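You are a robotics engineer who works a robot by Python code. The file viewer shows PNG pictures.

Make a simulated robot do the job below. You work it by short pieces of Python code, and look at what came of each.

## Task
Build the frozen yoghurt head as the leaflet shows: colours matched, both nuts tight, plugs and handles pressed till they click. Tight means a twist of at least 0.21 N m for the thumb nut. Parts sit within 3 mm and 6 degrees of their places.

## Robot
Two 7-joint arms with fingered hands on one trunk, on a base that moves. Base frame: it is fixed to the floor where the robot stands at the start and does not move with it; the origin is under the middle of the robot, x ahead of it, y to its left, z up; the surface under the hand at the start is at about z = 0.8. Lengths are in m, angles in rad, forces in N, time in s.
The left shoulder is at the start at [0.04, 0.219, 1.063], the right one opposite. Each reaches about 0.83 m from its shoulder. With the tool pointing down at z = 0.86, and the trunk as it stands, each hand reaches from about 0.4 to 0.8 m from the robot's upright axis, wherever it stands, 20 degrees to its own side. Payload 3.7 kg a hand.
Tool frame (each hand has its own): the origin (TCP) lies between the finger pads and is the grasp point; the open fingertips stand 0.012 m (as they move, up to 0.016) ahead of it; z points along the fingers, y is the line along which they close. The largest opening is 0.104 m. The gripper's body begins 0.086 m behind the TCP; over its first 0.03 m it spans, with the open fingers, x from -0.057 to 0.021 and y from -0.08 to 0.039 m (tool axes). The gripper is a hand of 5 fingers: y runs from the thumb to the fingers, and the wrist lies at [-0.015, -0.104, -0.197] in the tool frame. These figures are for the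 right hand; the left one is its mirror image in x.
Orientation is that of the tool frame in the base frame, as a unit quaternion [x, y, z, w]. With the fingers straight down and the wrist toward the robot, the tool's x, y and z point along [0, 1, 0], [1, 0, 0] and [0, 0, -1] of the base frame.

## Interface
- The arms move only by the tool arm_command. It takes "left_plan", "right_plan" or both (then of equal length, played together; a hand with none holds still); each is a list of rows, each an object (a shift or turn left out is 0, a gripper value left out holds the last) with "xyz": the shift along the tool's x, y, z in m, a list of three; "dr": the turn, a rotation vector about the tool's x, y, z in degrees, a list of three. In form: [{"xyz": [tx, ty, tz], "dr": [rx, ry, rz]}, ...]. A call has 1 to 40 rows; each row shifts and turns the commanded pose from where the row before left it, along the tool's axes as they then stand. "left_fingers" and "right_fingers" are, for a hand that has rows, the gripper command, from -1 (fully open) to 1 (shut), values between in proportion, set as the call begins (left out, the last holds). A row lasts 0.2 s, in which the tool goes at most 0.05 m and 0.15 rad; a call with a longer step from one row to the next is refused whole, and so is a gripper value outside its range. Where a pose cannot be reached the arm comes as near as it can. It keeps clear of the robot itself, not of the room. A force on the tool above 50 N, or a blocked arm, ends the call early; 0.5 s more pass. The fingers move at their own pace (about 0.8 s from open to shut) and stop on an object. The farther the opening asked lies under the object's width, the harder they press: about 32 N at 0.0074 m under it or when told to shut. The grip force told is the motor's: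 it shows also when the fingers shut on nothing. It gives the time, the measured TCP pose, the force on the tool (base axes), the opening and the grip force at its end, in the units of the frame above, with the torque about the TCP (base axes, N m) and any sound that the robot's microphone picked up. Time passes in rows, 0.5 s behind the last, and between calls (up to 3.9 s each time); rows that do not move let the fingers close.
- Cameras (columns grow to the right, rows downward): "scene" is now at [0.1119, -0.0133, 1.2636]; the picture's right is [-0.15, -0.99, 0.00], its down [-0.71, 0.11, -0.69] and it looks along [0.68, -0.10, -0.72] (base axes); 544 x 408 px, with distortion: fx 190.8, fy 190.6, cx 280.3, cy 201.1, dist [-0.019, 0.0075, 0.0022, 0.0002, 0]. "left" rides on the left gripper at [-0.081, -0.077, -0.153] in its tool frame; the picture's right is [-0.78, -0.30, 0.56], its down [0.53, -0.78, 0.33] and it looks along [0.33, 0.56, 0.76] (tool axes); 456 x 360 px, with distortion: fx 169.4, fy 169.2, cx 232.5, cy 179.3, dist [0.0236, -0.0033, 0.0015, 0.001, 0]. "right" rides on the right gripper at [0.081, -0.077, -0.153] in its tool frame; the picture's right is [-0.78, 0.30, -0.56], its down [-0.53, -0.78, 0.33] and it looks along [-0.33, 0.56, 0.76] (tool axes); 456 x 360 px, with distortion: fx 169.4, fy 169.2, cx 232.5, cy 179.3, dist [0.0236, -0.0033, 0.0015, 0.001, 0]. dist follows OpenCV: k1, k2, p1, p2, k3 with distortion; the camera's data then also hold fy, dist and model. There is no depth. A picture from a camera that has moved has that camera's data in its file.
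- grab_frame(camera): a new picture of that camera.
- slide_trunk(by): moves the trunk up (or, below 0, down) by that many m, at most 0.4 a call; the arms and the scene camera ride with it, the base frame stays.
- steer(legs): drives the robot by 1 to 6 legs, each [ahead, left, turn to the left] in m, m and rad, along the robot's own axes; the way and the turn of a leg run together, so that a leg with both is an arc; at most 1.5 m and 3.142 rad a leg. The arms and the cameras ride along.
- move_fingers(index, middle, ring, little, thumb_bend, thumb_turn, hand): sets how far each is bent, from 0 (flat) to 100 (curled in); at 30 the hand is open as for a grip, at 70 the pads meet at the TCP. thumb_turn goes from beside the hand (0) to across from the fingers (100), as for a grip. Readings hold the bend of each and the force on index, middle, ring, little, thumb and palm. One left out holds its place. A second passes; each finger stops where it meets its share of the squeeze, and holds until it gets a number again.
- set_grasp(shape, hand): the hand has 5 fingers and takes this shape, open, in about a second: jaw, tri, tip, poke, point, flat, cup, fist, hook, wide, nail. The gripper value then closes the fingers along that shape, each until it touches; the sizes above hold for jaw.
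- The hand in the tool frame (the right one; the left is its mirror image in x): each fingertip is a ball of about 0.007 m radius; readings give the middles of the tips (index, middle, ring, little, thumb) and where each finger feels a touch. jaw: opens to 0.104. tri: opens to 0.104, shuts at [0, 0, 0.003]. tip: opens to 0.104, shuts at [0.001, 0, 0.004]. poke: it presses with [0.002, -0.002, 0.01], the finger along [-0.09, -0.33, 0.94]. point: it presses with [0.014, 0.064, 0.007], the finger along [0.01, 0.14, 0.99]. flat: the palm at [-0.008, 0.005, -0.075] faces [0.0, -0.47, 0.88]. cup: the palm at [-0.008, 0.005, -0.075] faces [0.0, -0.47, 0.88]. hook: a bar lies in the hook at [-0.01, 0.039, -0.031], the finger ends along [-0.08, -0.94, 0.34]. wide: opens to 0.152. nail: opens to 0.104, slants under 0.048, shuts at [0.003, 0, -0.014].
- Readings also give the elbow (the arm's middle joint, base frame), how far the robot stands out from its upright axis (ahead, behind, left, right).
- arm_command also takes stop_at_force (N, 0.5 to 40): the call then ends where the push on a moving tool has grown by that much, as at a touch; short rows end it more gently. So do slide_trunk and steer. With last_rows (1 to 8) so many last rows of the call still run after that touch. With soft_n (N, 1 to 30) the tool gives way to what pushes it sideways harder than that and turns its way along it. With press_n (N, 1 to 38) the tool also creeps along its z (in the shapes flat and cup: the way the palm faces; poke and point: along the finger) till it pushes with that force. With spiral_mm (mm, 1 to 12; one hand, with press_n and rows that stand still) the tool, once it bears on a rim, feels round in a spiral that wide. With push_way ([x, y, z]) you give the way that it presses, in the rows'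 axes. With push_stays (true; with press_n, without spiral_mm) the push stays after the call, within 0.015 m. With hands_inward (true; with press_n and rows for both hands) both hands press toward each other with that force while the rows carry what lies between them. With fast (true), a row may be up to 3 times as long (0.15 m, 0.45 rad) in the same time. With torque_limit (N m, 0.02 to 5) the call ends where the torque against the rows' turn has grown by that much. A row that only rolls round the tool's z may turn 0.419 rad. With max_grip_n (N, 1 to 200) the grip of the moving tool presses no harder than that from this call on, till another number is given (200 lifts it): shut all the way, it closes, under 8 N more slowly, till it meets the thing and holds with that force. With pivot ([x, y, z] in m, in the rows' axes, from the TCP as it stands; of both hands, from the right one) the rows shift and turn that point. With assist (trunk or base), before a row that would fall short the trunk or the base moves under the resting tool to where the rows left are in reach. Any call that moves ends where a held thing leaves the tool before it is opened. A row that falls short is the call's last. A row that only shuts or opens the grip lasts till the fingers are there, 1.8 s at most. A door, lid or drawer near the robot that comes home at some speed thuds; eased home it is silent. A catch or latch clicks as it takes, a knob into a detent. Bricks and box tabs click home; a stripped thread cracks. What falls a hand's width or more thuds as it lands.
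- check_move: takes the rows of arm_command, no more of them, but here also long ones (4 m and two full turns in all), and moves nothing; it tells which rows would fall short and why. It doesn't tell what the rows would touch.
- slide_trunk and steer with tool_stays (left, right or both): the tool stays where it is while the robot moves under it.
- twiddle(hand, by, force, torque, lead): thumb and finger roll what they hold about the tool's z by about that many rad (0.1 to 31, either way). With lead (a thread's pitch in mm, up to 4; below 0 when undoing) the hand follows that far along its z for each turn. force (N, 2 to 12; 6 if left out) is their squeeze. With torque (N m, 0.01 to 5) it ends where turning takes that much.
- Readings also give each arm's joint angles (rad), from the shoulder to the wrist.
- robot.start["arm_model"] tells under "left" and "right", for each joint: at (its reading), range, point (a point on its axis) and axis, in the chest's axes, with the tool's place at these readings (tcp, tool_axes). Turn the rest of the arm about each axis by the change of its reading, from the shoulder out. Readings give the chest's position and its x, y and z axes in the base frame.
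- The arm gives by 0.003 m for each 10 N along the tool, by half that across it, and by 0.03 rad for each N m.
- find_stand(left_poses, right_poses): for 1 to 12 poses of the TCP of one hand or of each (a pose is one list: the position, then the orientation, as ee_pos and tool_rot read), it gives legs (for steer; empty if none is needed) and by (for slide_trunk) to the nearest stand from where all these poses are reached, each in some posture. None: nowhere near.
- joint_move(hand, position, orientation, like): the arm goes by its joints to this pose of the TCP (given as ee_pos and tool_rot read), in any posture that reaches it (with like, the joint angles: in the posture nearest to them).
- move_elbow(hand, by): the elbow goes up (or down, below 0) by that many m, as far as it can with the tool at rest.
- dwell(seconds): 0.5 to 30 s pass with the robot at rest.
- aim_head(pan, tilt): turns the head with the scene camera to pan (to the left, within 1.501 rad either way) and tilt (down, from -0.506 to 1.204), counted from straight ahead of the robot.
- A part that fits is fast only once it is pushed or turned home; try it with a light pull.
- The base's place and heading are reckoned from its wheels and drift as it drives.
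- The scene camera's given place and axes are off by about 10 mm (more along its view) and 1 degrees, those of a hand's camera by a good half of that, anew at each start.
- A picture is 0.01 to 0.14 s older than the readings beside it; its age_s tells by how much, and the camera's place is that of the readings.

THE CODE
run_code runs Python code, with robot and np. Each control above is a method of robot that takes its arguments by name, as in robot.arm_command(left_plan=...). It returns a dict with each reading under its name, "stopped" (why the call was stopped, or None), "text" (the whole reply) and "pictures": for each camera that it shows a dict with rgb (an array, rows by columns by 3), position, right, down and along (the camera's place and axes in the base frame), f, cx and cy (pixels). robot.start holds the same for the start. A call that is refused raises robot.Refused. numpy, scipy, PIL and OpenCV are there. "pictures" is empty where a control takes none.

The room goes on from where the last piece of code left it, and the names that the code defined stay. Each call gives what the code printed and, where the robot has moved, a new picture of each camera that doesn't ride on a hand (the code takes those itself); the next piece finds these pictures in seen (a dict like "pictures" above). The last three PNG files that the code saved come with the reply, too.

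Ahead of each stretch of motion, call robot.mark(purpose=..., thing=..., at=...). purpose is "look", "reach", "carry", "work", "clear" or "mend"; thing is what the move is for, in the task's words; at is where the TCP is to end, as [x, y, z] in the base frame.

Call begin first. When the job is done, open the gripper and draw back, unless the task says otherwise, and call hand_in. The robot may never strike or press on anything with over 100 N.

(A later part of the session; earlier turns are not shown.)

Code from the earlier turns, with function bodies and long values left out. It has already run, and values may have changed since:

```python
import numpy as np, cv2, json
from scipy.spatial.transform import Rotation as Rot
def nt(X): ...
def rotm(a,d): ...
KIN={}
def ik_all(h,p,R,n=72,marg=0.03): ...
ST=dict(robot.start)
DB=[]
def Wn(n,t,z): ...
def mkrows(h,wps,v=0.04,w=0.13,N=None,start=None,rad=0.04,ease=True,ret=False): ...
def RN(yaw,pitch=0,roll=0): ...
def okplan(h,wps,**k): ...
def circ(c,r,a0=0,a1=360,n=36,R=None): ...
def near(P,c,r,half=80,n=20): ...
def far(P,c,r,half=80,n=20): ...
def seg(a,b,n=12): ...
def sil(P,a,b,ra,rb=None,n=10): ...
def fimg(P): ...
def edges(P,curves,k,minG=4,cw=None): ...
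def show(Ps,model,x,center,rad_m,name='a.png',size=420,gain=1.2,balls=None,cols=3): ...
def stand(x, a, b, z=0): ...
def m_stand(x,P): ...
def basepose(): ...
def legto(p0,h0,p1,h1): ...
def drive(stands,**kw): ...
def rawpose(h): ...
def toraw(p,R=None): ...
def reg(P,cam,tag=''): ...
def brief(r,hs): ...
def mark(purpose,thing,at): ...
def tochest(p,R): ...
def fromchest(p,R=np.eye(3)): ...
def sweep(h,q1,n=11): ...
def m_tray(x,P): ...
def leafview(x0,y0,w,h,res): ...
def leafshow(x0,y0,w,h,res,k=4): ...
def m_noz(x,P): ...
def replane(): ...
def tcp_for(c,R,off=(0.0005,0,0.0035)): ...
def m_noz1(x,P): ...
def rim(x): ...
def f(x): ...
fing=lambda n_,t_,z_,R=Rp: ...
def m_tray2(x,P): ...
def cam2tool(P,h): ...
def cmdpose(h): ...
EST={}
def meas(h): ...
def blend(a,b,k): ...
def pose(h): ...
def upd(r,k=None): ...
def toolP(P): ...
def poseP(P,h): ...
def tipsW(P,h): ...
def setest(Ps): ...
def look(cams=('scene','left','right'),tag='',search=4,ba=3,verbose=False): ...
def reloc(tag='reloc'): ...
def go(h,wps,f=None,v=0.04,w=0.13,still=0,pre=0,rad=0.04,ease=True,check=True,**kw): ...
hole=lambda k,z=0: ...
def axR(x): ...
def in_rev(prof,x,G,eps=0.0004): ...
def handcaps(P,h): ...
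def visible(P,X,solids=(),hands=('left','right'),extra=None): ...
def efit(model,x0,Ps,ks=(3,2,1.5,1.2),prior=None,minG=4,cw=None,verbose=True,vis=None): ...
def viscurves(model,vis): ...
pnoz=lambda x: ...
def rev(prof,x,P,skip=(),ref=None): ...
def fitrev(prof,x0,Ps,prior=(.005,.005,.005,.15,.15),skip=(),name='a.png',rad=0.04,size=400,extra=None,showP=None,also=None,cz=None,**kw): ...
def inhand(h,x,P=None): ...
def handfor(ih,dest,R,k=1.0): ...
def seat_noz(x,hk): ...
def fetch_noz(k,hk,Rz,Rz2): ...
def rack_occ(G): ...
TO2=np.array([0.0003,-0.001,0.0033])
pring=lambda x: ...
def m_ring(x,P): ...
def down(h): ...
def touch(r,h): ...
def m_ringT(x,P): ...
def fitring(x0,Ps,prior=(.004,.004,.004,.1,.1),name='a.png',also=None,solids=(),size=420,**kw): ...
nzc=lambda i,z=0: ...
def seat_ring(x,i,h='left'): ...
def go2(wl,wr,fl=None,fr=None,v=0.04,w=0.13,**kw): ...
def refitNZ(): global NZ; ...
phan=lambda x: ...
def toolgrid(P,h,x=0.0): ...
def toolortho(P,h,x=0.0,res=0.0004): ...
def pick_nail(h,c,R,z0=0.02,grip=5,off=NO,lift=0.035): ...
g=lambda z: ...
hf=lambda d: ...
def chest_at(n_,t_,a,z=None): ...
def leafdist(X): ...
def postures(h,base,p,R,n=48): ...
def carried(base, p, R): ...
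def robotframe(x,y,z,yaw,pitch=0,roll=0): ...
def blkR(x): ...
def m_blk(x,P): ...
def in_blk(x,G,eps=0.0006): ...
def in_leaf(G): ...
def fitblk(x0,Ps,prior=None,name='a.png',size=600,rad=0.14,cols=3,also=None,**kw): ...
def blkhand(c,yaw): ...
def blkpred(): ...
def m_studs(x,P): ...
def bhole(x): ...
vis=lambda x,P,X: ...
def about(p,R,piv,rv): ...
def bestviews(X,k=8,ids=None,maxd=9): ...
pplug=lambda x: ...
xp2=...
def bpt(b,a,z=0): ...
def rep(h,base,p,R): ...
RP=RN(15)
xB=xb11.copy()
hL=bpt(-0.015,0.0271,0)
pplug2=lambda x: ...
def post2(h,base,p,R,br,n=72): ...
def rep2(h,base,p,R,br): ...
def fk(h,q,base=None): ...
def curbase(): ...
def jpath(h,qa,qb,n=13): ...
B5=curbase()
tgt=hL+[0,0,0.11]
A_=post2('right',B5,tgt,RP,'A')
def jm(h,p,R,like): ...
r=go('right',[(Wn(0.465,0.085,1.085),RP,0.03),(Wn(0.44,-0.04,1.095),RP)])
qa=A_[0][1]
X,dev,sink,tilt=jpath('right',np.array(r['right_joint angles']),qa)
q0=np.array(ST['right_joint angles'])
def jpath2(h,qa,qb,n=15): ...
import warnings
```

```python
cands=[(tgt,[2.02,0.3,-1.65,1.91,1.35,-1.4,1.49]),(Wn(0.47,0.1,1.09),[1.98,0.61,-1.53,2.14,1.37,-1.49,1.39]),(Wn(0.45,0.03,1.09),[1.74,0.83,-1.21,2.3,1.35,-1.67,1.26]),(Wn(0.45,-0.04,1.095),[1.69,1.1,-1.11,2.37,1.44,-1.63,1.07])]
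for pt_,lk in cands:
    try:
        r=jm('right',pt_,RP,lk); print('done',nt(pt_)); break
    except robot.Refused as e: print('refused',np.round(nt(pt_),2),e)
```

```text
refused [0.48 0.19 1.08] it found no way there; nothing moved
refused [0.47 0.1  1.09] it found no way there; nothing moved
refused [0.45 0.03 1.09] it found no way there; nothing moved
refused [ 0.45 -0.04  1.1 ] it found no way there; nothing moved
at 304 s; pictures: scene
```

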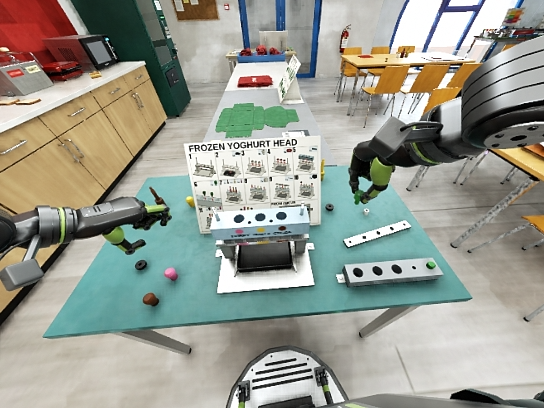

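```python
for pt_ in (Wn(0.48,-0.10,1.06),Wn(0.48,-0.14,1.06),Wn(0.52,-0.12,1.06),Wn(0.52,-0.18,1.06)):
    As=sorted(post2('right',B5,pt_,RP,'A',n=144),key=lambda a:a[1][0]); print(np.round(nt(pt_),2))
    for a in As[::max(1,len(As)//9)]: print('   ',np.round(a[1],2),np.round(a[2],2),jpath2('right',q0,a[1]))
print(robot.check_move(right_plan=mkrows('right',[(tgt,RP)]))['text'])
```

```text
[ 0.48 -0.1   1.06]
    [ 0.85  0.86 -0.2   2.28  1.12 -1.97  0.62] [ 0.3  -0.31  1.03] [0.116, 0.141, 0.011, 4.571]
    [ 0.87  0.93 -0.27  2.28  1.17 -1.9   0.66] [ 0.3  -0.33  1.05] [0.109, 0.133, 0.008, 4.623]
    [ 0.92  1.01 -0.34  2.28  1.21 -1.82  0.69] [ 0.29 -0.34  1.06] [0.103, 0.127, 0.006, 4.69]
    [ 0.97  1.08 -0.44  2.28  1.24 -1.75  0.72] [ 0.28 -0.35  1.08] [0.097, 0.12, 0.004, 4.855]
    [ 1.05  1.15 -0.55  2.28  1.28 -1.67  0.75] [ 0.27 -0.36  1.1 ] [0.092, 0.115, 0.003, 5.136]
    [ 1.17  1.21 -0.7   2.28  1.31 -1.59  0.77] [ 0.26 -0.37  1.12] [0.088, 0.111, 0.002, 5.618]
    [ 1.34  1.26 -0.9   2.28  1.34 -1.51  0.79] [ 0.25 -0.38  1.14] [0.085, 0.108, 0.001, 6.439]
    [ 1.56  1.3  -1.16  2.28  1.37 -1.43  0.81] [ 0.24 -0.38  1.16] [0.083, 0.107, 0.001, 7.786]
    [ 1.85  1.32 -1.48  2.28  1.4  -1.35  0.82] [ 0.23 -0.38  1.19] [0.082, 0.106, 0.001, 9.777]
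    [ 2.15  1.31 -1.82  2.28  1.42 -1.27  0.84] [ 0.23 -0.38  1.21] [0.079, 0.104, 0.002, 12.412]
    [ 2.41  1.28 -2.11  2.28  1.45 -1.19  0.85] [ 0.22 -0.38  1.23] [0.076, 0.102, 0.003, 15.361]
    [ 2.61  1.24 -2.34  2.28  1.48 -1.11  0.86] [ 0.21 -0.38  1.25] [0.07, 0.096, 0.004, 18.159]
    [ 2.75  1.18 -2.52  2.28  1.5  -1.03  0.86] [ 0.2  -0.37  1.27] [0.065, 0.09, 0.006, 20.854]
[ 0.48 -0.14  1.06]
    [ 0.73  0.92 -0.04  2.24  1.16 -1.95  0.5 ] [ 0.28 -0.33  1.03] [0.089, 0.128, 0.004, 5.375]
    [ 0.74  1.   -0.09  2.24  1.2  -1.87  0.53] [ 0.27 -0.34  1.04] [0.082, 0.12, 0.002, 4.91]
    [ 0.75  1.07 -0.15  2.24  1.24 -1.8   0.56] [ 0.26 -0.36  1.06] [0.075, 0.112, 0.001, 4.512]
    [ 0.78  1.15 -0.22  2.24  1.28 -1.72  0.58] [ 0.25 -0.37  1.08] [0.07, 0.106, 0.0, 4.174]
    [ 0.84  1.22 -0.31  2.24  1.32 -1.64  0.61] [ 0.24 -0.38  1.09] [0.065, 0.1, 0.0, 3.89]
    [ 0.92  1.29 -0.43  2.24  1.35 -1.56  0.63] [ 0.23 -0.38  1.11] [0.061, 0.095, 0.0, 3.66]
    [ 1.08  1.35 -0.63  2.24  1.38 -1.48  0.64] [ 0.22 -0.39  1.13] [0.059, 0.092, 0.0, 3.482]
    [ 1.36  1.41 -0.95  2.24  1.41 -1.4   0.66] [ 0.21 -0.39  1.15] [0.059, 0.093, 0.0, 3.801]
    [ 1.84  1.44 -1.47  2.24  1.44 -1.32  0.67] [ 0.2  -0.4   1.18] [0.062, 0.1, 0.0, 6.339]
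    [ 2.37  1.42 -2.04  2.24  1.47 -1.24  0.68] [ 0.19 -0.4   1.2 ] [0.063, 0.103, 0.002, 9.96]
    [ 2.7  -0.35  2.4   2.24 -1.6  -0.9  -1.81] [0.25 0.02 1.42] [0.694, 0.705, 0.215, 107.967]
    [ 2.72 -0.32  2.43  2.24 -1.62 -0.86 -1.81] [0.24 0.01 1.43] [0.702, 0.711, 0.222, 109.61]
    [ 2.77 -0.26  2.49  2.24 -1.66 -0.78 -1.8 ] [ 0.23 -0.01  1.44] [0.716, 0.724, 0.234, 112.845]
[ 0.52 -0.12  1.06]
    [ 0.85  0.82 -0.18  2.12  1.04 -1.94  0.46] [ 0.31 -0.3   1.03] [0.129, 0.154, 0.011, 5.851]
    [ 0.88  0.92 -0.28  2.12  1.11 -1.84  0.52] [ 0.3  -0.32  1.05] [0.118, 0.143, 0.008, 4.999]
    [ 0.95  1.03 -0.4   2.12  1.18 -1.73  0.57] [ 0.29 -0.34  1.07] [0.109, 0.132, 0.005, 5.153]
    [ 1.06  1.12 -0.57  2.12  1.24 -1.62  0.61] [ 0.27 -0.36  1.1 ] [0.101, 0.123, 0.003, 5.644]
    [ 1.23  1.21 -0.8   2.12  1.3  -1.51  0.64] [ 0.26 -0.37  1.13] [0.095, 0.116, 0.002, 6.553]
    [ 1.51  1.27 -1.14  2.12  1.35 -1.4   0.67] [ 0.25 -0.38  1.16] [0.091, 0.112, 0.002, 8.289]
    [ 1.89  1.29 -1.58  2.12  1.4  -1.28  0.7 ] [ 0.24 -0.38  1.19] [0.089, 0.109, 0.003, 11.215]
    [ 2.27  1.27 -2.01  2.12  1.46 -1.16  0.71] [ 0.23 -0.38  1.22] [0.084, 0.104, 0.006, 15.353]
    [ 2.55  1.21 -2.34  2.12  1.51 -1.04  0.73] [ 0.22 -0.37  1.25] [0.076, 0.096, 0.008, 19.529]
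    [ 2.67 -0.34  2.5   2.12 -1.62 -0.81 -1.69] [0.25 0.02 1.42] [0.732, 0.737, 0.241, 109.084]
[ 0.52 -0.18  1.06]
    [ 0.73  0.92 -0.01  2.05  1.11 -1.89  0.3 ] [ 0.28 -0.33  1.03] [0.093, 0.135, 0.002, 6.906]
    [ 0.73  0.99 -0.06  2.05  1.16 -1.82  0.34] [ 0.27 -0.34  1.04] [0.087, 0.126, 0.001, 6.245]
    [ 0.77  1.14 -0.19  2.05  1.25 -1.67  0.39] [ 0.25 -0.37  1.07] [0.076, 0.111, 0.0, 5.111]
    [ 0.89  1.27 -0.4   2.05  1.34 -1.52  0.44] [ 0.23 -0.38  1.11] [0.067, 0.098, 0.0, 4.195]
    [ 1.24  1.39 -0.85  2.05  1.41 -1.37  0.47] [ 0.21 -0.39  1.15] [0.064, 0.094, 0.0, 3.555]
    [ 2.14  1.43 -1.84  2.05  1.49 -1.22  0.48] [ 0.2  -0.4   1.19] [0.069, 0.103, 0.002, 8.807]
    [ 2.49 -0.31  2.22  2.05 -1.57 -1.06 -1.78] [0.3  0.01 1.39] [0.681, 0.691, 0.193, 100.06]
    [ 2.57 -0.24  2.32  2.05 -1.64 -0.94 -1.78] [ 0.29 -0.01  1.41] [0.707, 0.714, 0.215, 104.276]
    [ 2.67 -0.14  2.44  2.05 -1.73 -0.79 -1.76] [ 0.26 -0.05  1.43] [0.739, 0.741, 0.242, 110.565]
    [ 2.74 -0.05  2.52  2.05 -1.82 -0.68 -1.72] [ 0.25 -0.07  1.44] [0.76, 0.76, 0.261, 115.218]
right hand would fall short: row 5, 6, 7, 8 (row 5: joint 1, 2 at its end (1 is at the shoulder); short by 0.009 m and 0.0 rad; another posture of the arm reaches the last pose; with assist the robot looks for a place from which the rows are in reach)
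right fingertips at the last pose, as now bent (base frame): [[0.512, 0.068, 1.073], [0.497, 0.057, 1.136], [0.495, 0.04, 1.142], [0.493, 0.028, 1.146], [0.486, 0.066, 1.074]]
at 304 s; pictures: scene
```

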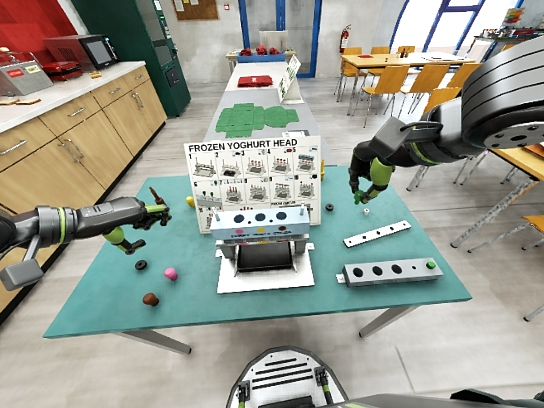

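```python
cands=[(Wn(0.48,-0.10,1.06),[1.34,1.26,-0.9,2.28,1.34,-1.51,0.79]),(Wn(0.48,-0.14,1.06),[1.08,1.35,-0.63,2.24,1.38,-1.48,0.64]),(Wn(0.52,-0.18,1.06),[0.89,1.27,-0.4,2.05,1.34,-1.52,0.44])]
for pt_,lk in cands:
    try:
        r=jm('right',pt_,RP,lk); print('done',nt(pt_)); break
    except robot.Refused as e: print('refused',np.round(nt(pt_),2),e)
```

```text
refused [ 0.48 -0.1   1.06] it found no way there; nothing moved
refused [ 0.48 -0.14  1.06] it found no way there; nothing moved
refused [ 0.52 -0.18  1.06] it found no way there; nothing moved
at 304 s; pictures: scene
```

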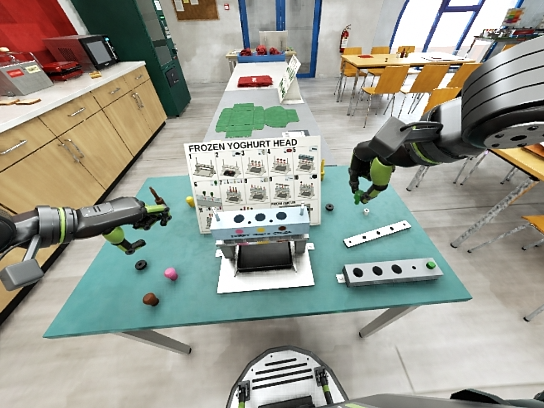

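```python
def polemiss(h,base,p,R):
    c,Rb=chest_at(*base); Q,E=ik_all(h,Rb.T@(p-c),Rb.T@R,360,marg=-9); i=np.argmin(np.abs(Q[:,1]-np.pi/2)); return abs(Q[i,1]-np.pi/2),nt(c+Rb@E[i])
for t_ in(-0.15,-0.16,-0.17,-0.18,-0.19,-0.2): print(t_,polemiss('right',B5,Wn(0.48,t_,1.06),RP))
tb=min(np.arange(-0.21,-0.14,0.002),key=lambda t_:polemiss('right',B5,Wn(0.48,t_,1.06),RP)[0]); print(tb)
mark('mend','green plug',Wn(0.48,tb,1.06))
r=go('right',[(Wn(0.48,tb,1.06),RP)]); print(nt(r['right_elbow']))
```

```text
-0.15 (np.float64(0.10891674306054355), array([ 0.1919, -0.3985,  1.1749]))
-0.16 (np.float64(0.08380636760531779), array([ 0.1838, -0.4005,  1.1744]))
-0.17 (np.float64(0.059938664206935055), array([ 0.1776, -0.4021,  1.1698]))
-0.18 (np.float64(0.037560802991554176), array([ 0.1701, -0.4036,  1.1696]))
-0.19 (np.float64(0.015789712784377574), array([ 0.1645, -0.4047,  1.1654]))
-0.2 (np.float64(0.008150105725046597), array([ 0.1593, -0.4057,  1.1614]))
-0.19799999999999998
t=306.0 stopped: None | 
  right nt [ 0.4797 -0.1975  1.0595] F [0.9, 0.4, 0.1] M [-0.01, -0.02, 0.0] w 0.0129 gf 13.7 ff [12.8, 0.1, 0.0, 0.0, 12.9, 0.0]
   err mm [-0.6  0.9 -1.1] deg [ 0.1 -0.1 -0.1] q [-0.7   1.55  1.1   2.19  1.51 -1.32  0.46]
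[ 0.165  -0.4016  1.1594]
at 306 s; pictures: scene
```

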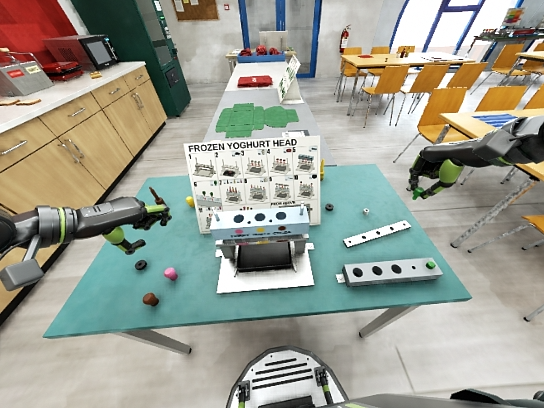

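```python
r=upd(robot.move_elbow(hand='right',by=-0.08)); brief(r,['right']); print(r['right_joint angles'],nt(r['right_elbow']))
wps=[(Wn(0.47,0.0,1.065),RP,0.08),(tcp_for(hL+[0,0,0.075],RP,TO2),RP,0.025),(tcp_for(hL+[0,0,0.034],RP,TO2),RP)]
print(okplan('right',wps))
```

```text
t=308.9 stopped: None | 
  right nt [ 0.4797 -0.1975  1.0593] F [0.2, 0.0, -0.4] M [-0.02, -0.04, -0.02] w 0.0132 gf 13.8 ff [12.7, 0.0, 0.0, 0.1, 12.7, 0.0]
[-0.702, 1.548, 1.098, 2.187, 1.511, -1.318, 0.456] [ 0.1679 -0.4     1.1575]
every row is in reach
at 309 s; pictures: scene
```

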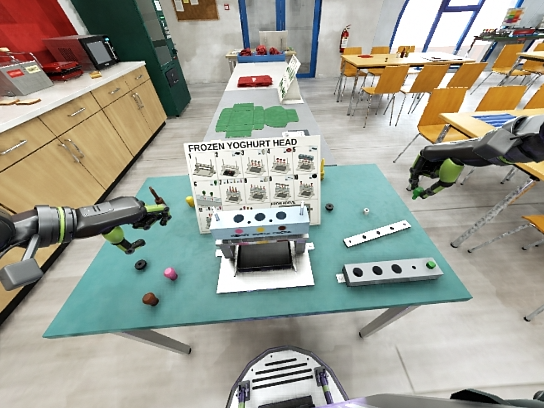

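```python
q0=np.array(ST['right_joint angles']); p,R=pose('right')
cands=[]
for pt_,j1 in ((tgt,2.0),(Wn(0.47,0.03,1.09),1.9),(Wn(0.48,-0.10,1.06),1.6),(Wn(0.48,-0.18,1.06),1.5)):
    a=min(post2('right',B5,pt_,RP,'A',n=360),key=lambda a:abs(a[1][0]-j1)+abs(a[1][4]-1.4)); jp=jpath2('right',q0,a[1]); print(np.round(a[1],2),jp); cands.append((pt_,a[1],jp))
for pt_,lk,jp in cands:
    if jp[2]>0.015: continue
    try:
        r=jm('right',pt_,RP,lk); print('done',nt(pt_)); break
    except robot.Refused as e: print('refused',np.round(nt(pt_),2),e)
```

```text
[ 2.01  0.3  -1.63  1.91  1.35 -1.42  1.48] [0.056, 0.091, 0.044, 44.287]
[ 1.91  0.86 -1.44  2.24  1.38 -1.52  1.23] [0.03, 0.047, 0.021, 23.913]
[ 1.59  1.3  -1.19  2.27  1.37 -1.42  0.81] [0.016, 0.021, 0.015, 7.424]
[ 1.38  1.53 -1.    2.18  1.48 -1.33  0.51] [0.003, 0.003, 0.002, 1.15]
refused [ 0.48 -0.1   1.06] it found no way there; nothing moved
t=313.6 stopped: None | 
  right nt [ 0.4801 -0.181   1.0597] F [-0.2, -0.3, -0.7] M [-0.01, -0.05, 0.01] w 0.0132 gf 13.8 ff [13.3, 0.0, 0.0, 0.0, 13.4, 0.1]
   err mm [ 0.2 -2.1 -0.6] q [-0.73  1.59  1.1   2.21  1.5  -1.29  0.51]
done [ 0.48 -0.18  1.06]
at 314 s; pictures: scene
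```

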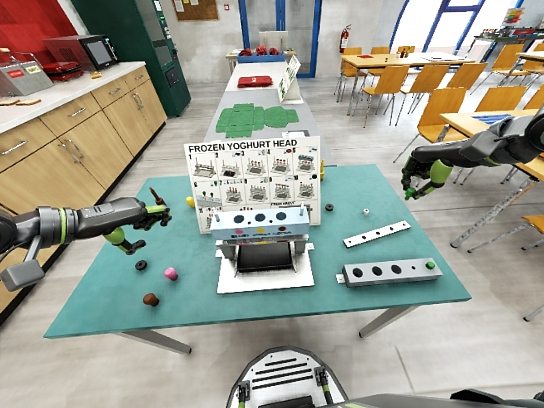

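```python
mark('mend','green plug',Wn(0.48,-0.25,1.02))
r=go('right',[(Wn(0.48,-0.25,1.02),RP)]); print(nt(r['right_elbow']))
if r['right_joint angles'][1]<1.45:
    r=upd(robot.move_elbow(hand='right',by=-0.10)); brief(r,['right']); print(r['right_joint angles'],nt(r['right_elbow']))
print(okplan('right',wps))
```

```text
t=315.4 stopped: None | 
  right nt [ 0.4804 -0.2492  1.0209] F [0.2, 0.1, -0.3] M [0.0, -0.03, -0.01] w 0.0132 gf 13.6 ff [13.2, 0.0, 0.0, 0.0, 13.2, 0.1]
   err mm [0.7 1.6 1.7] deg [ 0.1  0.1 -0.3] q [-0.74  1.41  1.05  2.12  1.47 -1.27  0.26]
[ 0.1358 -0.4039  1.1253]
t=317.4 stopped: None | 
  right nt [ 0.4805 -0.249   1.0211] F [-0.1, -0.2, 0.2] M [-0.02, -0.01, -0.02] w 0.0132 gf 14.2 ff [13.2, 0.1, 0.0, 0.0, 13.2, 0.0]
[0.131, 1.103, 0.466, 2.119, 1.276, -1.674, 0.176] [ 0.1819 -0.3702  1.0284]
every row is in reach
at 317 s; pictures: scene
```

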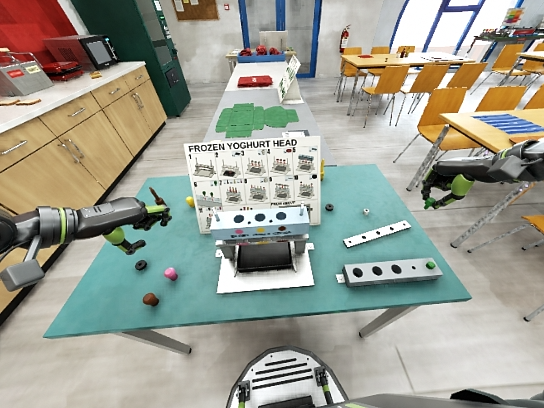

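```python
def fkJ(h,q):
    k=KIN[h]; R=np.eye(3); t=np.zeros(3); pts=[]; axs=[]
    for i in range(7):
        pts.append(R@k['pt'][i]+t); axs.append(R@k['ax'][i]); Ri=rotm(k['ax'][i],q[i]-k['at'][i]).as_matrix(); t=t+R@(k['pt'][i]-Ri@k['pt'][i]); R=R@Ri
    Rt=R@k['Rt']; p=pts[5]-Rt@k['w']; J=np.array([np.r_[np.cross(a,p-b),a] for a,b in zip(axs,pts)]).T
    return p,Rt,J,pts[3]
def simik(h,q,wps,base=None,start=None,kn=0.0,qn=None,every=3,lam=1e-4):
    c,Rb=chest_at(*(base or curbase())); q=np.array(q,float); rg=KIN[h]['rg']
    rows,Pk,Rk=mkrows(h,wps,v=0.02,w=0.065,start=start,ret=True); out=[]
    qn=rg.mean(1) if qn is None else qn
    for P_,R_ in zip(Pk,Rk):
        for it in range(4):
            p,R,J,E=fkJ(h,q); e=np.r_[Rb.T@(P_-c)-p,Rot.from_matrix(Rb.T@R_.as_matrix()@R.T).as_rotvec()]
            Jp=J.T@np.linalg.inv(J@J.T+lam*np.eye(6)); dq=Jp@e+(kn*(np.eye(7)-Jp@J)@(qn-q) if it==0 else 0); q=np.clip(q+dq,rg[:,0],rg[:,1])
        out.append(np.r_[q,np.linalg.norm(e[:3]),nt(c+Rb@E)])
    return np.array(out)
pB=Wn(0.5004,0.1674,0.9484); RB=RN(0,-14,12)
w1=[(pB+[0,0,0.115],RB,0.04),(Wn(0.44,-0.12,1.04),RN(10,-5,4),0.08),(Wn(0.4,-0.25,0.916),RP)]
w2=[(Wn(0.41,-0.21,0.98),RP,0.06),(Wn(0.44,-0.02,1.055),RP,0.08),(Wn(0.468,0.107,1.047),RP)]
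for kn in(0,0.01,0.03,0.1):
    print(kn,np.round(simik('right',[1.61,0.43,-1.62,1.96,1.1,-1.4,1.7],w1,start=(pB,RB),kn=kn)[-1],2))
    print(kn,np.round(simik('right',[1.52,1.97,-1.81,2.33,1.19,-0.72,0.31],w2,start=(Wn(0.401,-0.25,0.892),RP),kn=kn)[-1],2))
    print(kn,np.round(simik('right',[-0.74,2.02,1.24,2.39,1.55,-1.31,1.12],[(Wn(0.48,-0.198,1.06),RP)],start=(Wn(0.44,-0.04,1.095),RP),kn=kn)[-1],2))
print(np.round(simik('right',ST['right_joint angles'],wps)[::3],2))
```

```text
0 [ 1.52  1.97 -1.72  2.32  1.29 -0.79  0.26  0.    0.03 -0.4   1.16]
0 [ 1.77  0.59 -1.46  2.19  1.2  -1.56  1.43  0.    0.39 -0.23  1.22]
0 [-0.78  1.57  1.15  2.16  1.51 -1.29  0.44  0.    0.16 -0.41  1.16]
0.01 [ 1.22  1.97 -1.5   2.32  1.3  -0.67  0.32  0.    0.04 -0.4   1.2 ]
0.01 [ 1.62  0.56 -1.3   2.19  1.14 -1.69  1.38  0.    0.4  -0.22  1.18]
0.01 [-0.63  1.57  1.    2.16  1.51 -1.29  0.44  0.    0.16 -0.41  1.16]
0.03 [ 0.85  2.   -1.24  2.32  1.29 -0.51  0.4   0.    0.06 -0.39  1.24]
0.03 [ 1.43  0.5  -1.1   2.19  1.04 -1.86  1.29  0.    0.41 -0.2   1.13]
0.03 [-0.36  1.57  0.73  2.16  1.51 -1.29  0.44  0.    0.16 -0.41  1.16]
0.1 [ 0.54  2.06 -1.05  2.32  1.23 -0.36  0.51  0.    0.08 -0.38  1.28]
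0.1 [ 1.27  0.41 -0.92  2.19  0.92 -2.01  1.18  0.    0.41 -0.18  1.08]
0.1 [ 0.26  1.55  0.12  2.16  1.5  -1.31  0.44  0.    0.16 -0.41  1.16]
[[ 0.14  1.11  0.43  2.09  1.27 -1.65  0.16  0.    0.18 -0.37  1.03]
 [ 0.29  1.17  0.23  2.19  1.27 -1.63  0.36  0.    0.19 -0.38  1.05]
 [ 0.63  1.14 -0.12  2.27  1.24 -1.68  0.57  0.    0.23 -0.37  1.06]
 [ 0.89  0.96 -0.35  2.32  1.16 -1.85  0.73  0.    0.29 -0.33  1.05]
 [ 1.05  0.76 -0.52  2.32  1.08 -1.98  0.88  0.    0.34 -0.28  1.06]
 [ 1.17  0.6  -0.7   2.28  1.01 -2.01  1.01  0.    0.38 -0.24  1.07]
 [ 1.26  0.45 -0.86  2.19  0.94 -2.01  1.11  0.    0.4  -0.19  1.08]
 [ 1.3   0.29 -0.97  2.07  0.86 -2.    1.17  0.    0.42 -0.14  1.09]
 [ 1.29  0.18 -1.06  1.96  0.77 -1.95  1.2   0.    0.42 -0.1   1.08]]
at 317 s; pictures: none, as the robot has not moved
```

```python
mark('carry','green plug',tcp_for(hL+[0,0,0.009],RP,TO2))
r=go('right',wps); print(nt(r['right_elbow']))
Ps=look()
p,R=pose('right'); c=p+R@TO2
pplug2=lambda x:[(0,0),(0.0058,0),(0.0088,-0.003),(0.0088,-0.0153),(x[5],-0.0153),(x[5],-x[6]),(x[7],-x[8]),(0,-x[8])]
xq=fitrev(pplug2,np.r_[nt(c)+[0,0,0.0062],0,0,0.0036,0.0275,0.0015,0.031],Ps,prior=[.003,.003,.003,.15,.15,.0005,.002,.001,.002],name='a.png',rad=0.03,size=640,also=lambda P:[circ(hL,0.0037)])
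```

```text
t=321.3 stopped: None | 
  right nt [0.4854 0.192  1.0032] F [0.0, -0.2, 0.2] M [0.01, 0.02, -0.05] w 0.0132 gf 13.9 ff [13.0, 0.0, 0.0, 0.1, 13.0, 0.0]
   err mm [-0.3 -2.8 -1.9] deg [-0.2  0.1  0. ] q [ 1.52  0.29 -1.38  2.    0.95 -1.7   1.44]
[ 0.4241 -0.1152  1.1463]
imgs [('scene', 156, 42), ('left', 157, 81), ('right', 158, 82)] [('l', [0.4434, 0.3993, 0.992]), ('r', [0.4855, 0.1919, 1.0021])]
fit [0.4861 0.1934 1.0051 0.0269 0.0561 0.0043 0.0293 0.0019 0.0316] sd [ 0.4  0.3  0.3 18.7 19.4  0.2  0.6  0.5  0.6] res [(156, None, 0), (157, 0.12, 64), (158, 0.13, 48)]
at 321 s; pictures: scene, a.png
```

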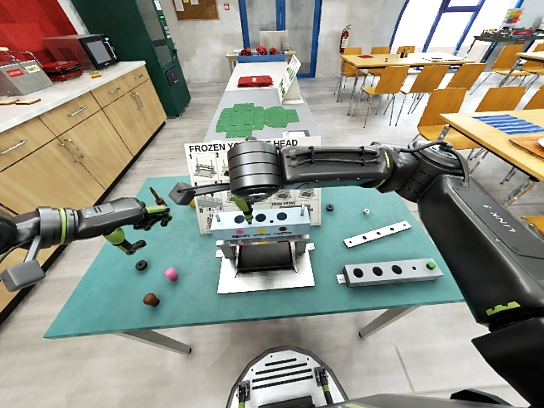

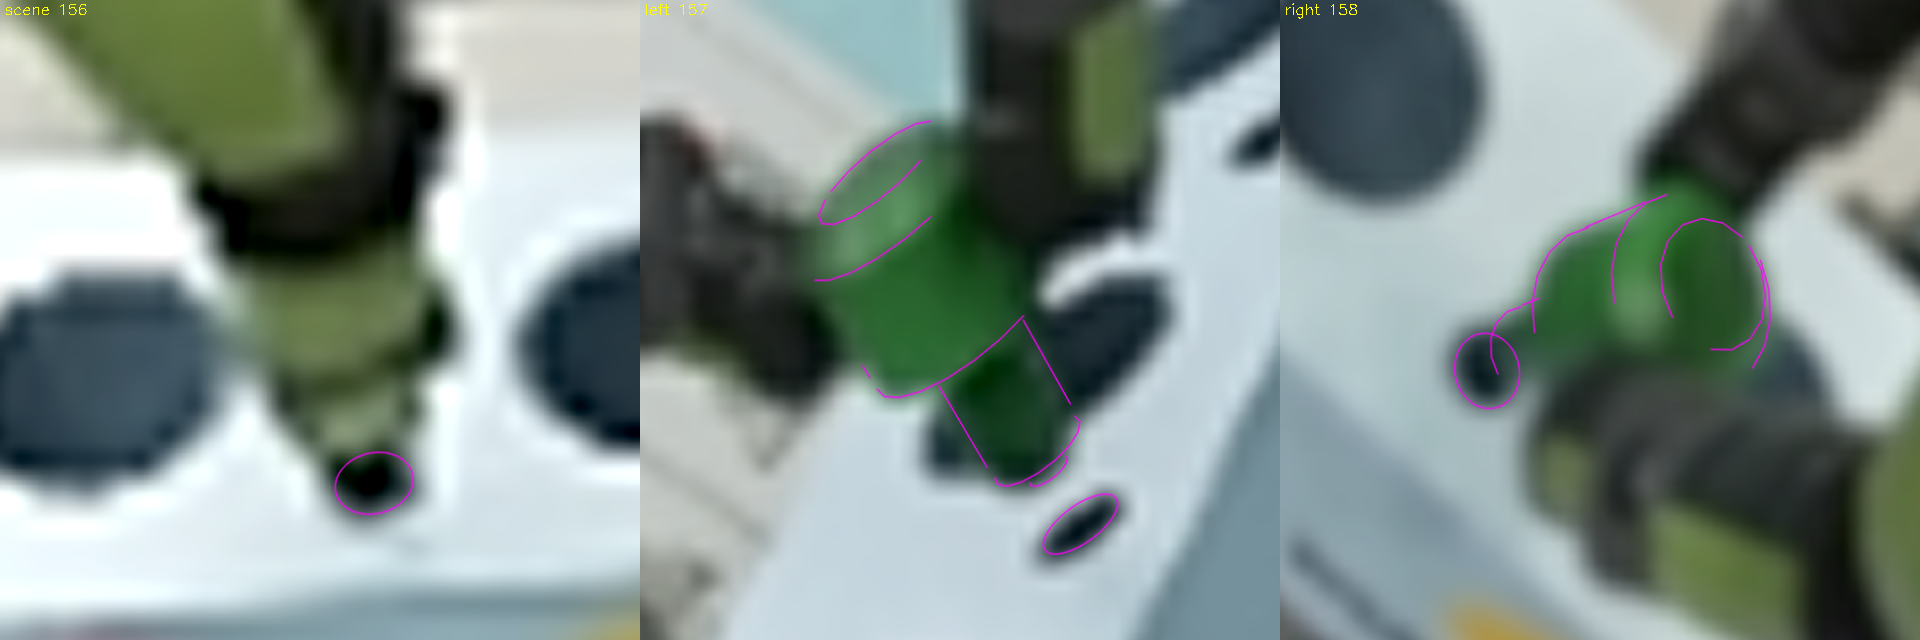

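```python
xb12=fitblk(xB,Ps,prior=[.002,.002,.001,.003,.003,.005],name=None)
def m_h(x,P): return [circ(Wn(x[0],x[1],x[2]),x[3],0,345,24)]
vis=lambda x,P,X:visible(P,X,[(pplug2(xq),xq)])
xh=efit(m_h,np.r_[nt(hL),0.0037],Ps,prior=[.002,.002,.0003,.0005],vis=vis); print(xh[:3]-nt(hL))
tipP=Wn(*xq[:3])-axR(xq)[:,2]*0.031; print('stem tip',nt(tipP),'hole',xh)
ih=inhand('right',xq); print(ih)
# earlier fit in image 154/155 for comparison
p_,R_=poseP(DB[155],'right'); xo=fitrev(pplug2,np.r_[0.4698,0.1066,1.0491,0.0148,0.0443,xq[5:]],[DB[154],DB[155]],prior=[.003,.003,.003,.15,.15,.0005,.002,.001,.002],name='a.png',rad=0.03,size=640); print(R_.T@(Wn(*xo[:3])-p_),R_.T@axR(xo)[:,2])
```

```text
fit [ 0.5005  0.1669  0.9666 -0.0019  0.      0.0212] sd [0.1 0.1 0.1 1.3 2.1 1.1] res [(156, 0.16, 248), (157, 0.13, 259), (158, 0.16, 171)]
fit [0.4848 0.1938 0.9667 0.0039] sd [0.3 0.3 0.2 0.2] res [(156, 0.04, 11), (157, 0.16, 24), (158, 0.1, 15)]
[ 0.0003  0.0003 -0.0002]
stem tip [0.4843 0.1942 0.9741] hole [0.4848 0.1938 0.9667 0.0039]
(array([ 0.0012,  0.0009, -0.003 ]), array([-0.0443,  0.0473, -0.9979]))
fit [0.4699 0.1064 1.0488 0.0014 0.0298 0.004  0.0305 0.0007 0.0318] sd [ 0.3  0.3  0.3 24.  19.   0.2  0.5  0.4  0.5] res [(154, 0.17, 64), (155, 0.26, 46)]
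[-0.0006  0.001  -0.0026] [-0.01    0.0273 -0.9996]
at 321 s; pictures: a.png
```

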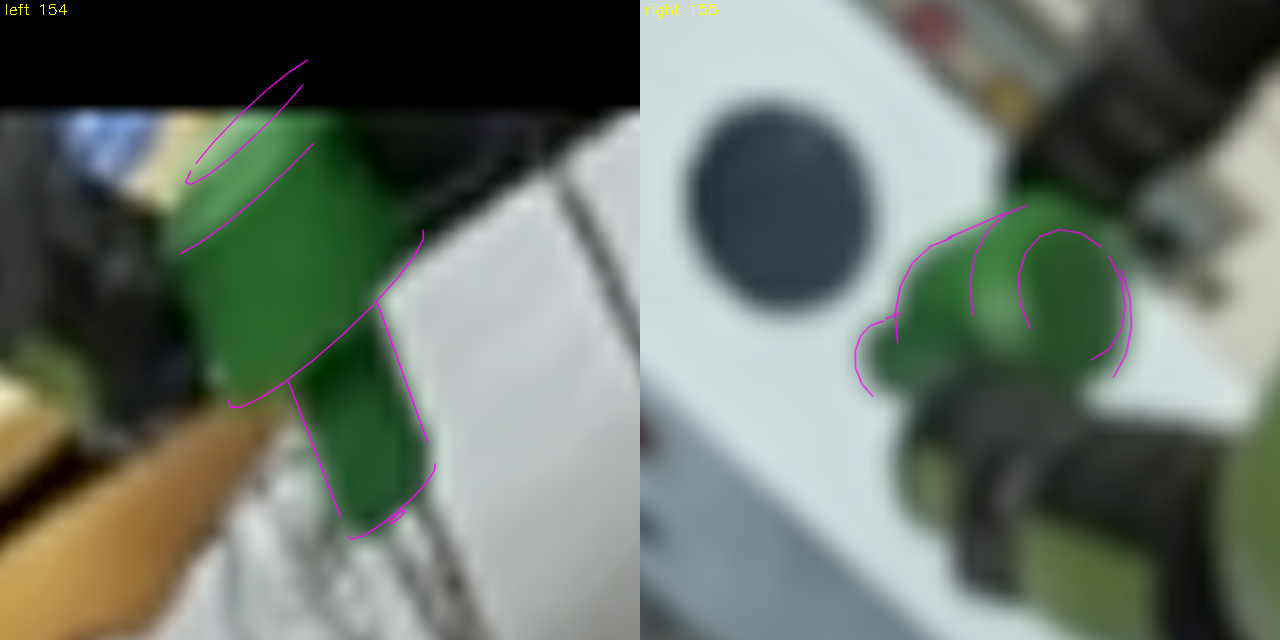

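```python
hc=Wn(*xh[:3]); p,R=pose('right')
a=R@ih[1]; cx_=np.cross(a,[0,0,1]); Rr=Rot.from_rotvec(0.7*cx_).as_matrix()@R; tipT=R.T@(tipP-p)
g=lambda z:(hc+[0,0,z]-Rr@tipT,Rr)
r=go('right',[g(0.003)+(0.001,),g(-0.018)],v=0.003,w=0.03,stop_at_force=3,ease=False)
p,R=pose('right'); print('tip depth',nt(p+R@tipT)-xh[:3],r.get('heard'))
Ps=look(('left','right'))
xq2=fitrev(pplug2,np.r_[nt(p+R@ih[0]),0,0,xq[5:]],Ps,prior=[.003,.003,.003,.15,.15,1e-5,1e-5,1e-5,1e-5],extra=lambda G:in_blk(xB,G),name='a.png',rad=0.03,size=640,also=lambda P:[circ(hL,0.0037)]); print('head gap',xq2[2]-0.0153-xh[2])
```

```text
t=323.2 stopped: stopped in row 7 (right hand): the force on the tool changed by as much as was asked; the commanded pose now lies on the row's line, as far along as the tool got | 
  right nt [0.4844 0.1925 0.9881] F [-0.2, -1.1, -1.9] M [-0.03, 0.0, -0.01] w 0.013 gf 14.1 ff [13.2, 0.0, 0.0, 0.0, 12.6, 0.1]
   err mm [-0.5  0.4 11.4] deg [0.1 0.1 0.2] q [ 1.5   0.27 -1.42  2.03  0.88 -1.71  1.46]
tip depth [-0.0006  0.0004 -0.0066] None
imgs [('left', 159, 81), ('right', 160, 84)] [('l', [0.4437, 0.3993, 0.9918]), ('r', [0.484, 0.1929, 0.9881])]
fit [ 0.4842  0.1947  0.9912 -0.0292 -0.0067  0.0043  0.0293  0.0019  0.0316] sd [ 0.4  0.4  0.4 28.3 26.4  0.   0.   0.   0. ] res [(159, 0.12, 39), (160, 0.19, 36)]
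head gap 0.009204900282624107
at 323 s; pictures: scene, a.png
```

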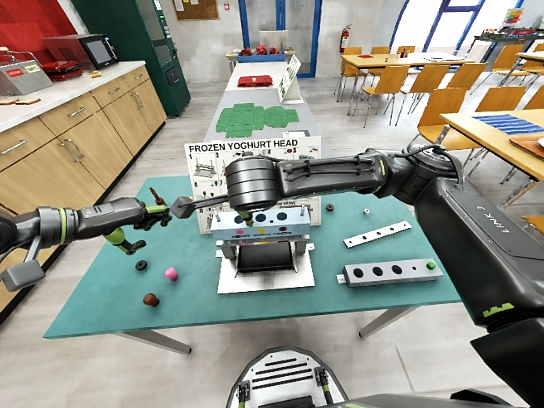

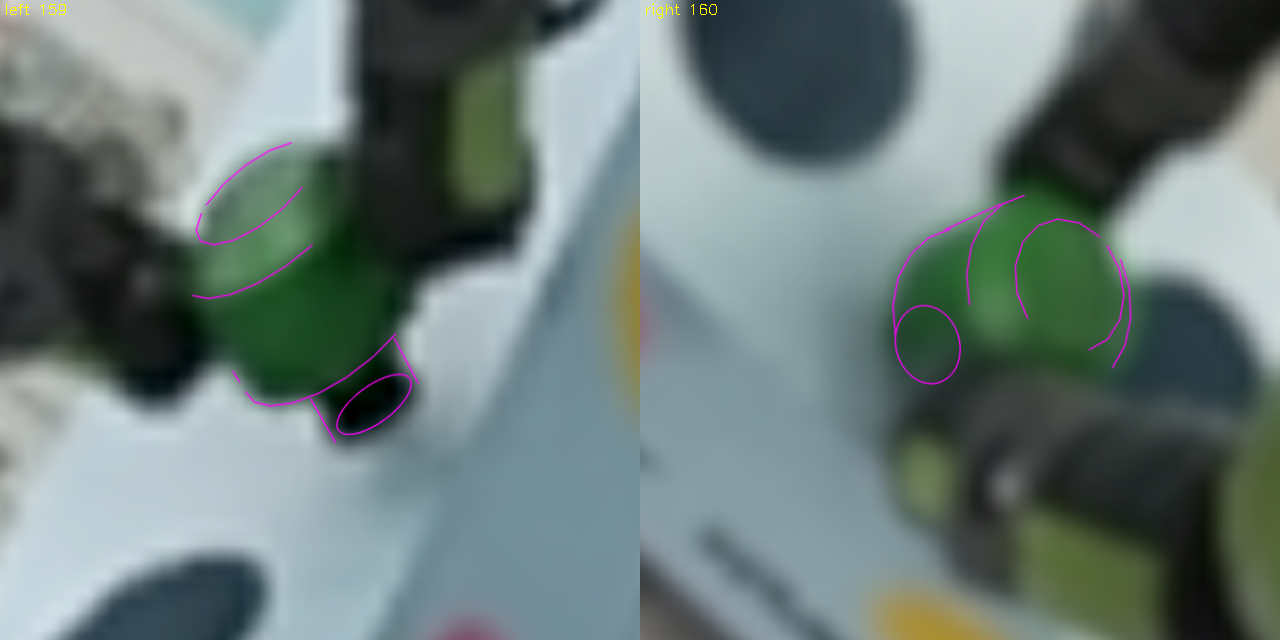

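```python
mark('work','green plug',pose('right')[0]-[0,0,0.009])
r=go('right',[],f=1,still=9,max_grip_n=24,press_n=12,push_way=down('right')); print(r.get('heard'),r.get('right_mean force'),touch(r,'right'))
p,R=pose('right')
Ps=look(('left','right'))
xq2=fitrev(pplug2,np.r_[nt(p+R@ih[0]),0,0,xq[5:]],Ps,prior=[.003,.003,.003,.15,.15,1e-5,1e-5,1e-5,1e-5],extra=lambda G:in_blk(xB,G),name='a.png',rad=0.03,size=640,also=lambda P:[circ(hL,0.0037)]); print('head gap',xq2[2]-0.0153-xh[2])
```

```text
t=325.4 stopped: None | heard: snap
  right nt [0.4841 0.1929 0.9792] F [-0.8, -1.5, 10.8] M [0.04, -0.01, -0.04] w 0.0126 gf 24.4 ff [25.2, 0.0, 0.1, 0.0, 24.2, 0.0]
snap [-0.15, 0.0, 7.31] ['right_touch: [[0.0009, 0.0104, 0.0047], -, -, -, [0.0012, -0.0082, 0.0035]]']
imgs [('left', 161, 81), ('right', 162, 85)] [('l', [0.4431, 0.3994, 0.9921]), ('r', [0.4839, 0.1931, 0.9784])]
fit [ 0.4845  0.1936  0.9822 -0.0028 -0.0072  0.0043  0.0293  0.0019  0.0316] sd [ 0.4  0.4  0.4 29.1 37.4  0.   0.   0.   0. ] res [(161, 0.17, 25), (162, 0.21, 36)]
head gap 0.00020458093497999208
at 325 s; pictures: scene, a.png
```

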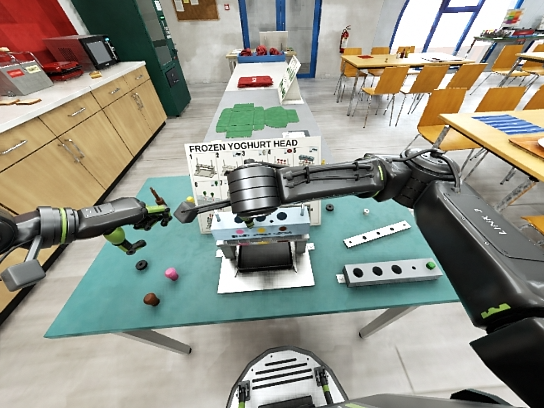

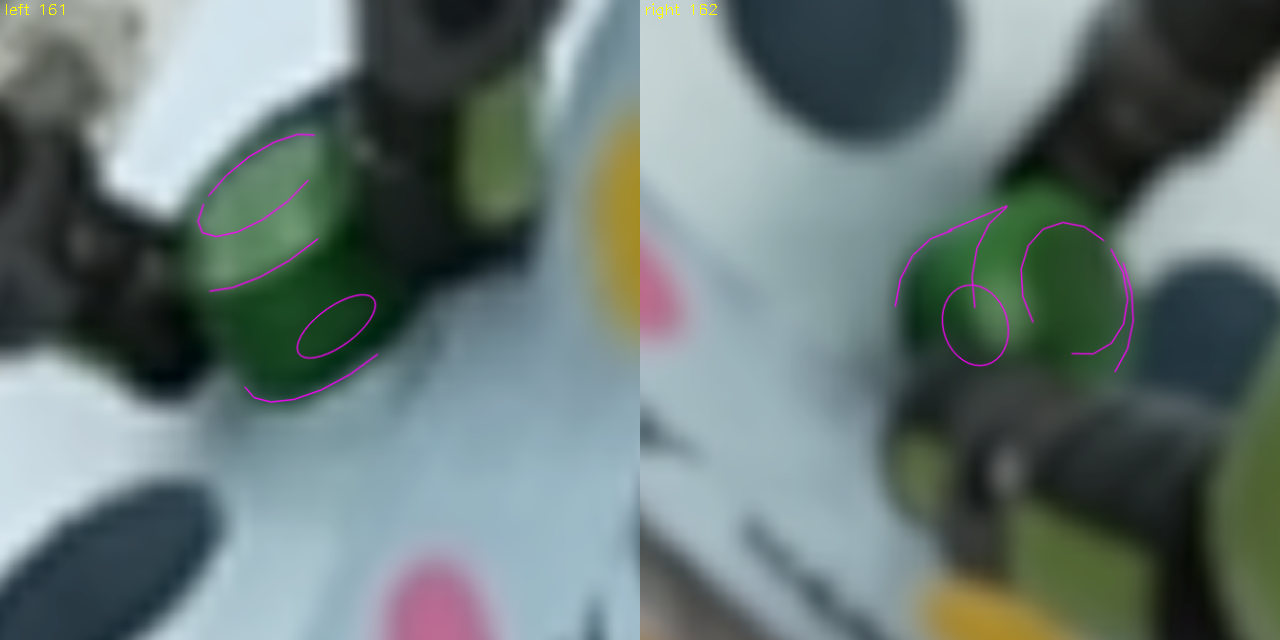

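```python
q0=np.array(ST['right_joint angles']); p,R=pose('right'); c2=Wn(xp2[0],xp2[1],0.8432)
def simrep(h,q,wps,start=None,base=None):
    o_=simik(h,q,wps,start=start,base=base); return o_,'j2max %.2f err %.3f j4max %.2f j6 %.2f..%.2f end %s elb %s'%(o_[:,1].max(),o_[:,7].max(),o_[:,3].max(),o_[:,5].min(),o_[:,5].max(),np.round(o_[-1,:7],2).tolist(),np.round(o_[-1,8:],2).tolist())
for yaw in(15,-15,-40,-60,-80):
  for mid in ([(Wn(0.43,0.05,1.04),0.04),(Wn(0.42,-0.08,0.93),0.06)],[(Wn(0.47,0.05,1.06),0.04),(Wn(0.52,-0.12,0.92),0.08)]):
    Rk=RN(yaw); w_=[(p+[0,0,0.05],R,0.02),(mid[0][0],RN(15+(yaw-15)*0.3),mid[0][1]),(mid[1][0],RN(15+(yaw-15)*0.7),mid[1][1]),(c2+[0,0,0.05],Rk,0.02),(c2,Rk)]
    o_,s_=simrep('right',q0,w_); print(yaw,s_)
```

```text
15 j2max 1.98 err 0.020 j4max 2.51 j6 -1.77..-0.33 end [0.96, 1.9, -1.57, 2.12, 1.25, -0.33, 0.24] elb [0.07, -0.4, 1.21]
15 j2max 1.97 err 0.000 j4max 2.30 j6 -1.74..-0.34 end [0.99, 1.9, -1.59, 2.12, 1.25, -0.34, 0.23] elb [0.07, -0.4, 1.21]
-15 j2max 1.93 err 0.032 j4max 2.51 j6 -1.86..-0.73 end [1.07, 1.86, -1.67, 2.28, 0.54, -0.73, 1.33] elb [0.08, -0.41, 1.19]
-15 j2max 1.93 err 0.000 j4max 2.36 j6 -1.81..-0.73 end [1.05, 1.86, -1.66, 2.28, 0.53, -0.73, 1.34] elb [0.08, -0.41, 1.19]
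-40 j2max 1.80 err 0.023 j4max 2.51 j6 -1.97..-1.15 end [1.05, 1.74, -1.62, 2.34, 0.51, -1.15, 1.78] elb [0.11, -0.41, 1.18]
-40 j2max 1.80 err 0.000 j4max 2.41 j6 -1.89..-1.15 end [1.03, 1.74, -1.6, 2.34, 0.51, -1.15, 1.79] elb [0.11, -0.41, 1.18]
-60 j2max 1.66 err 0.007 j4max 2.51 j6 -2.01..-1.47 end [1.21, 1.61, -1.72, 2.32, 0.61, -1.47, 2.06] elb [0.15, -0.41, 1.15]
-60 j2max 1.66 err 0.000 j4max 2.38 j6 -1.97..-1.46 end [1.03, 1.61, -1.55, 2.32, 0.61, -1.46, 2.07] elb [0.15, -0.41, 1.16]
-80 j2max 1.52 err 0.007 j4max 2.46 j6 -2.01..-1.68 end [1.45, 1.48, -1.91, 2.25, 0.79, -1.68, 2.37] elb [0.19, -0.4, 1.15]
-80 j2max 1.52 err 0.003 j4max 2.30 j6 -2.01..-1.68 end [1.13, 1.49, -1.58, 2.25, 0.78, -1.7, 2.35] elb [0.18, -0.4, 1.14]
at 325 s; pictures: none, as the robot has not moved
```

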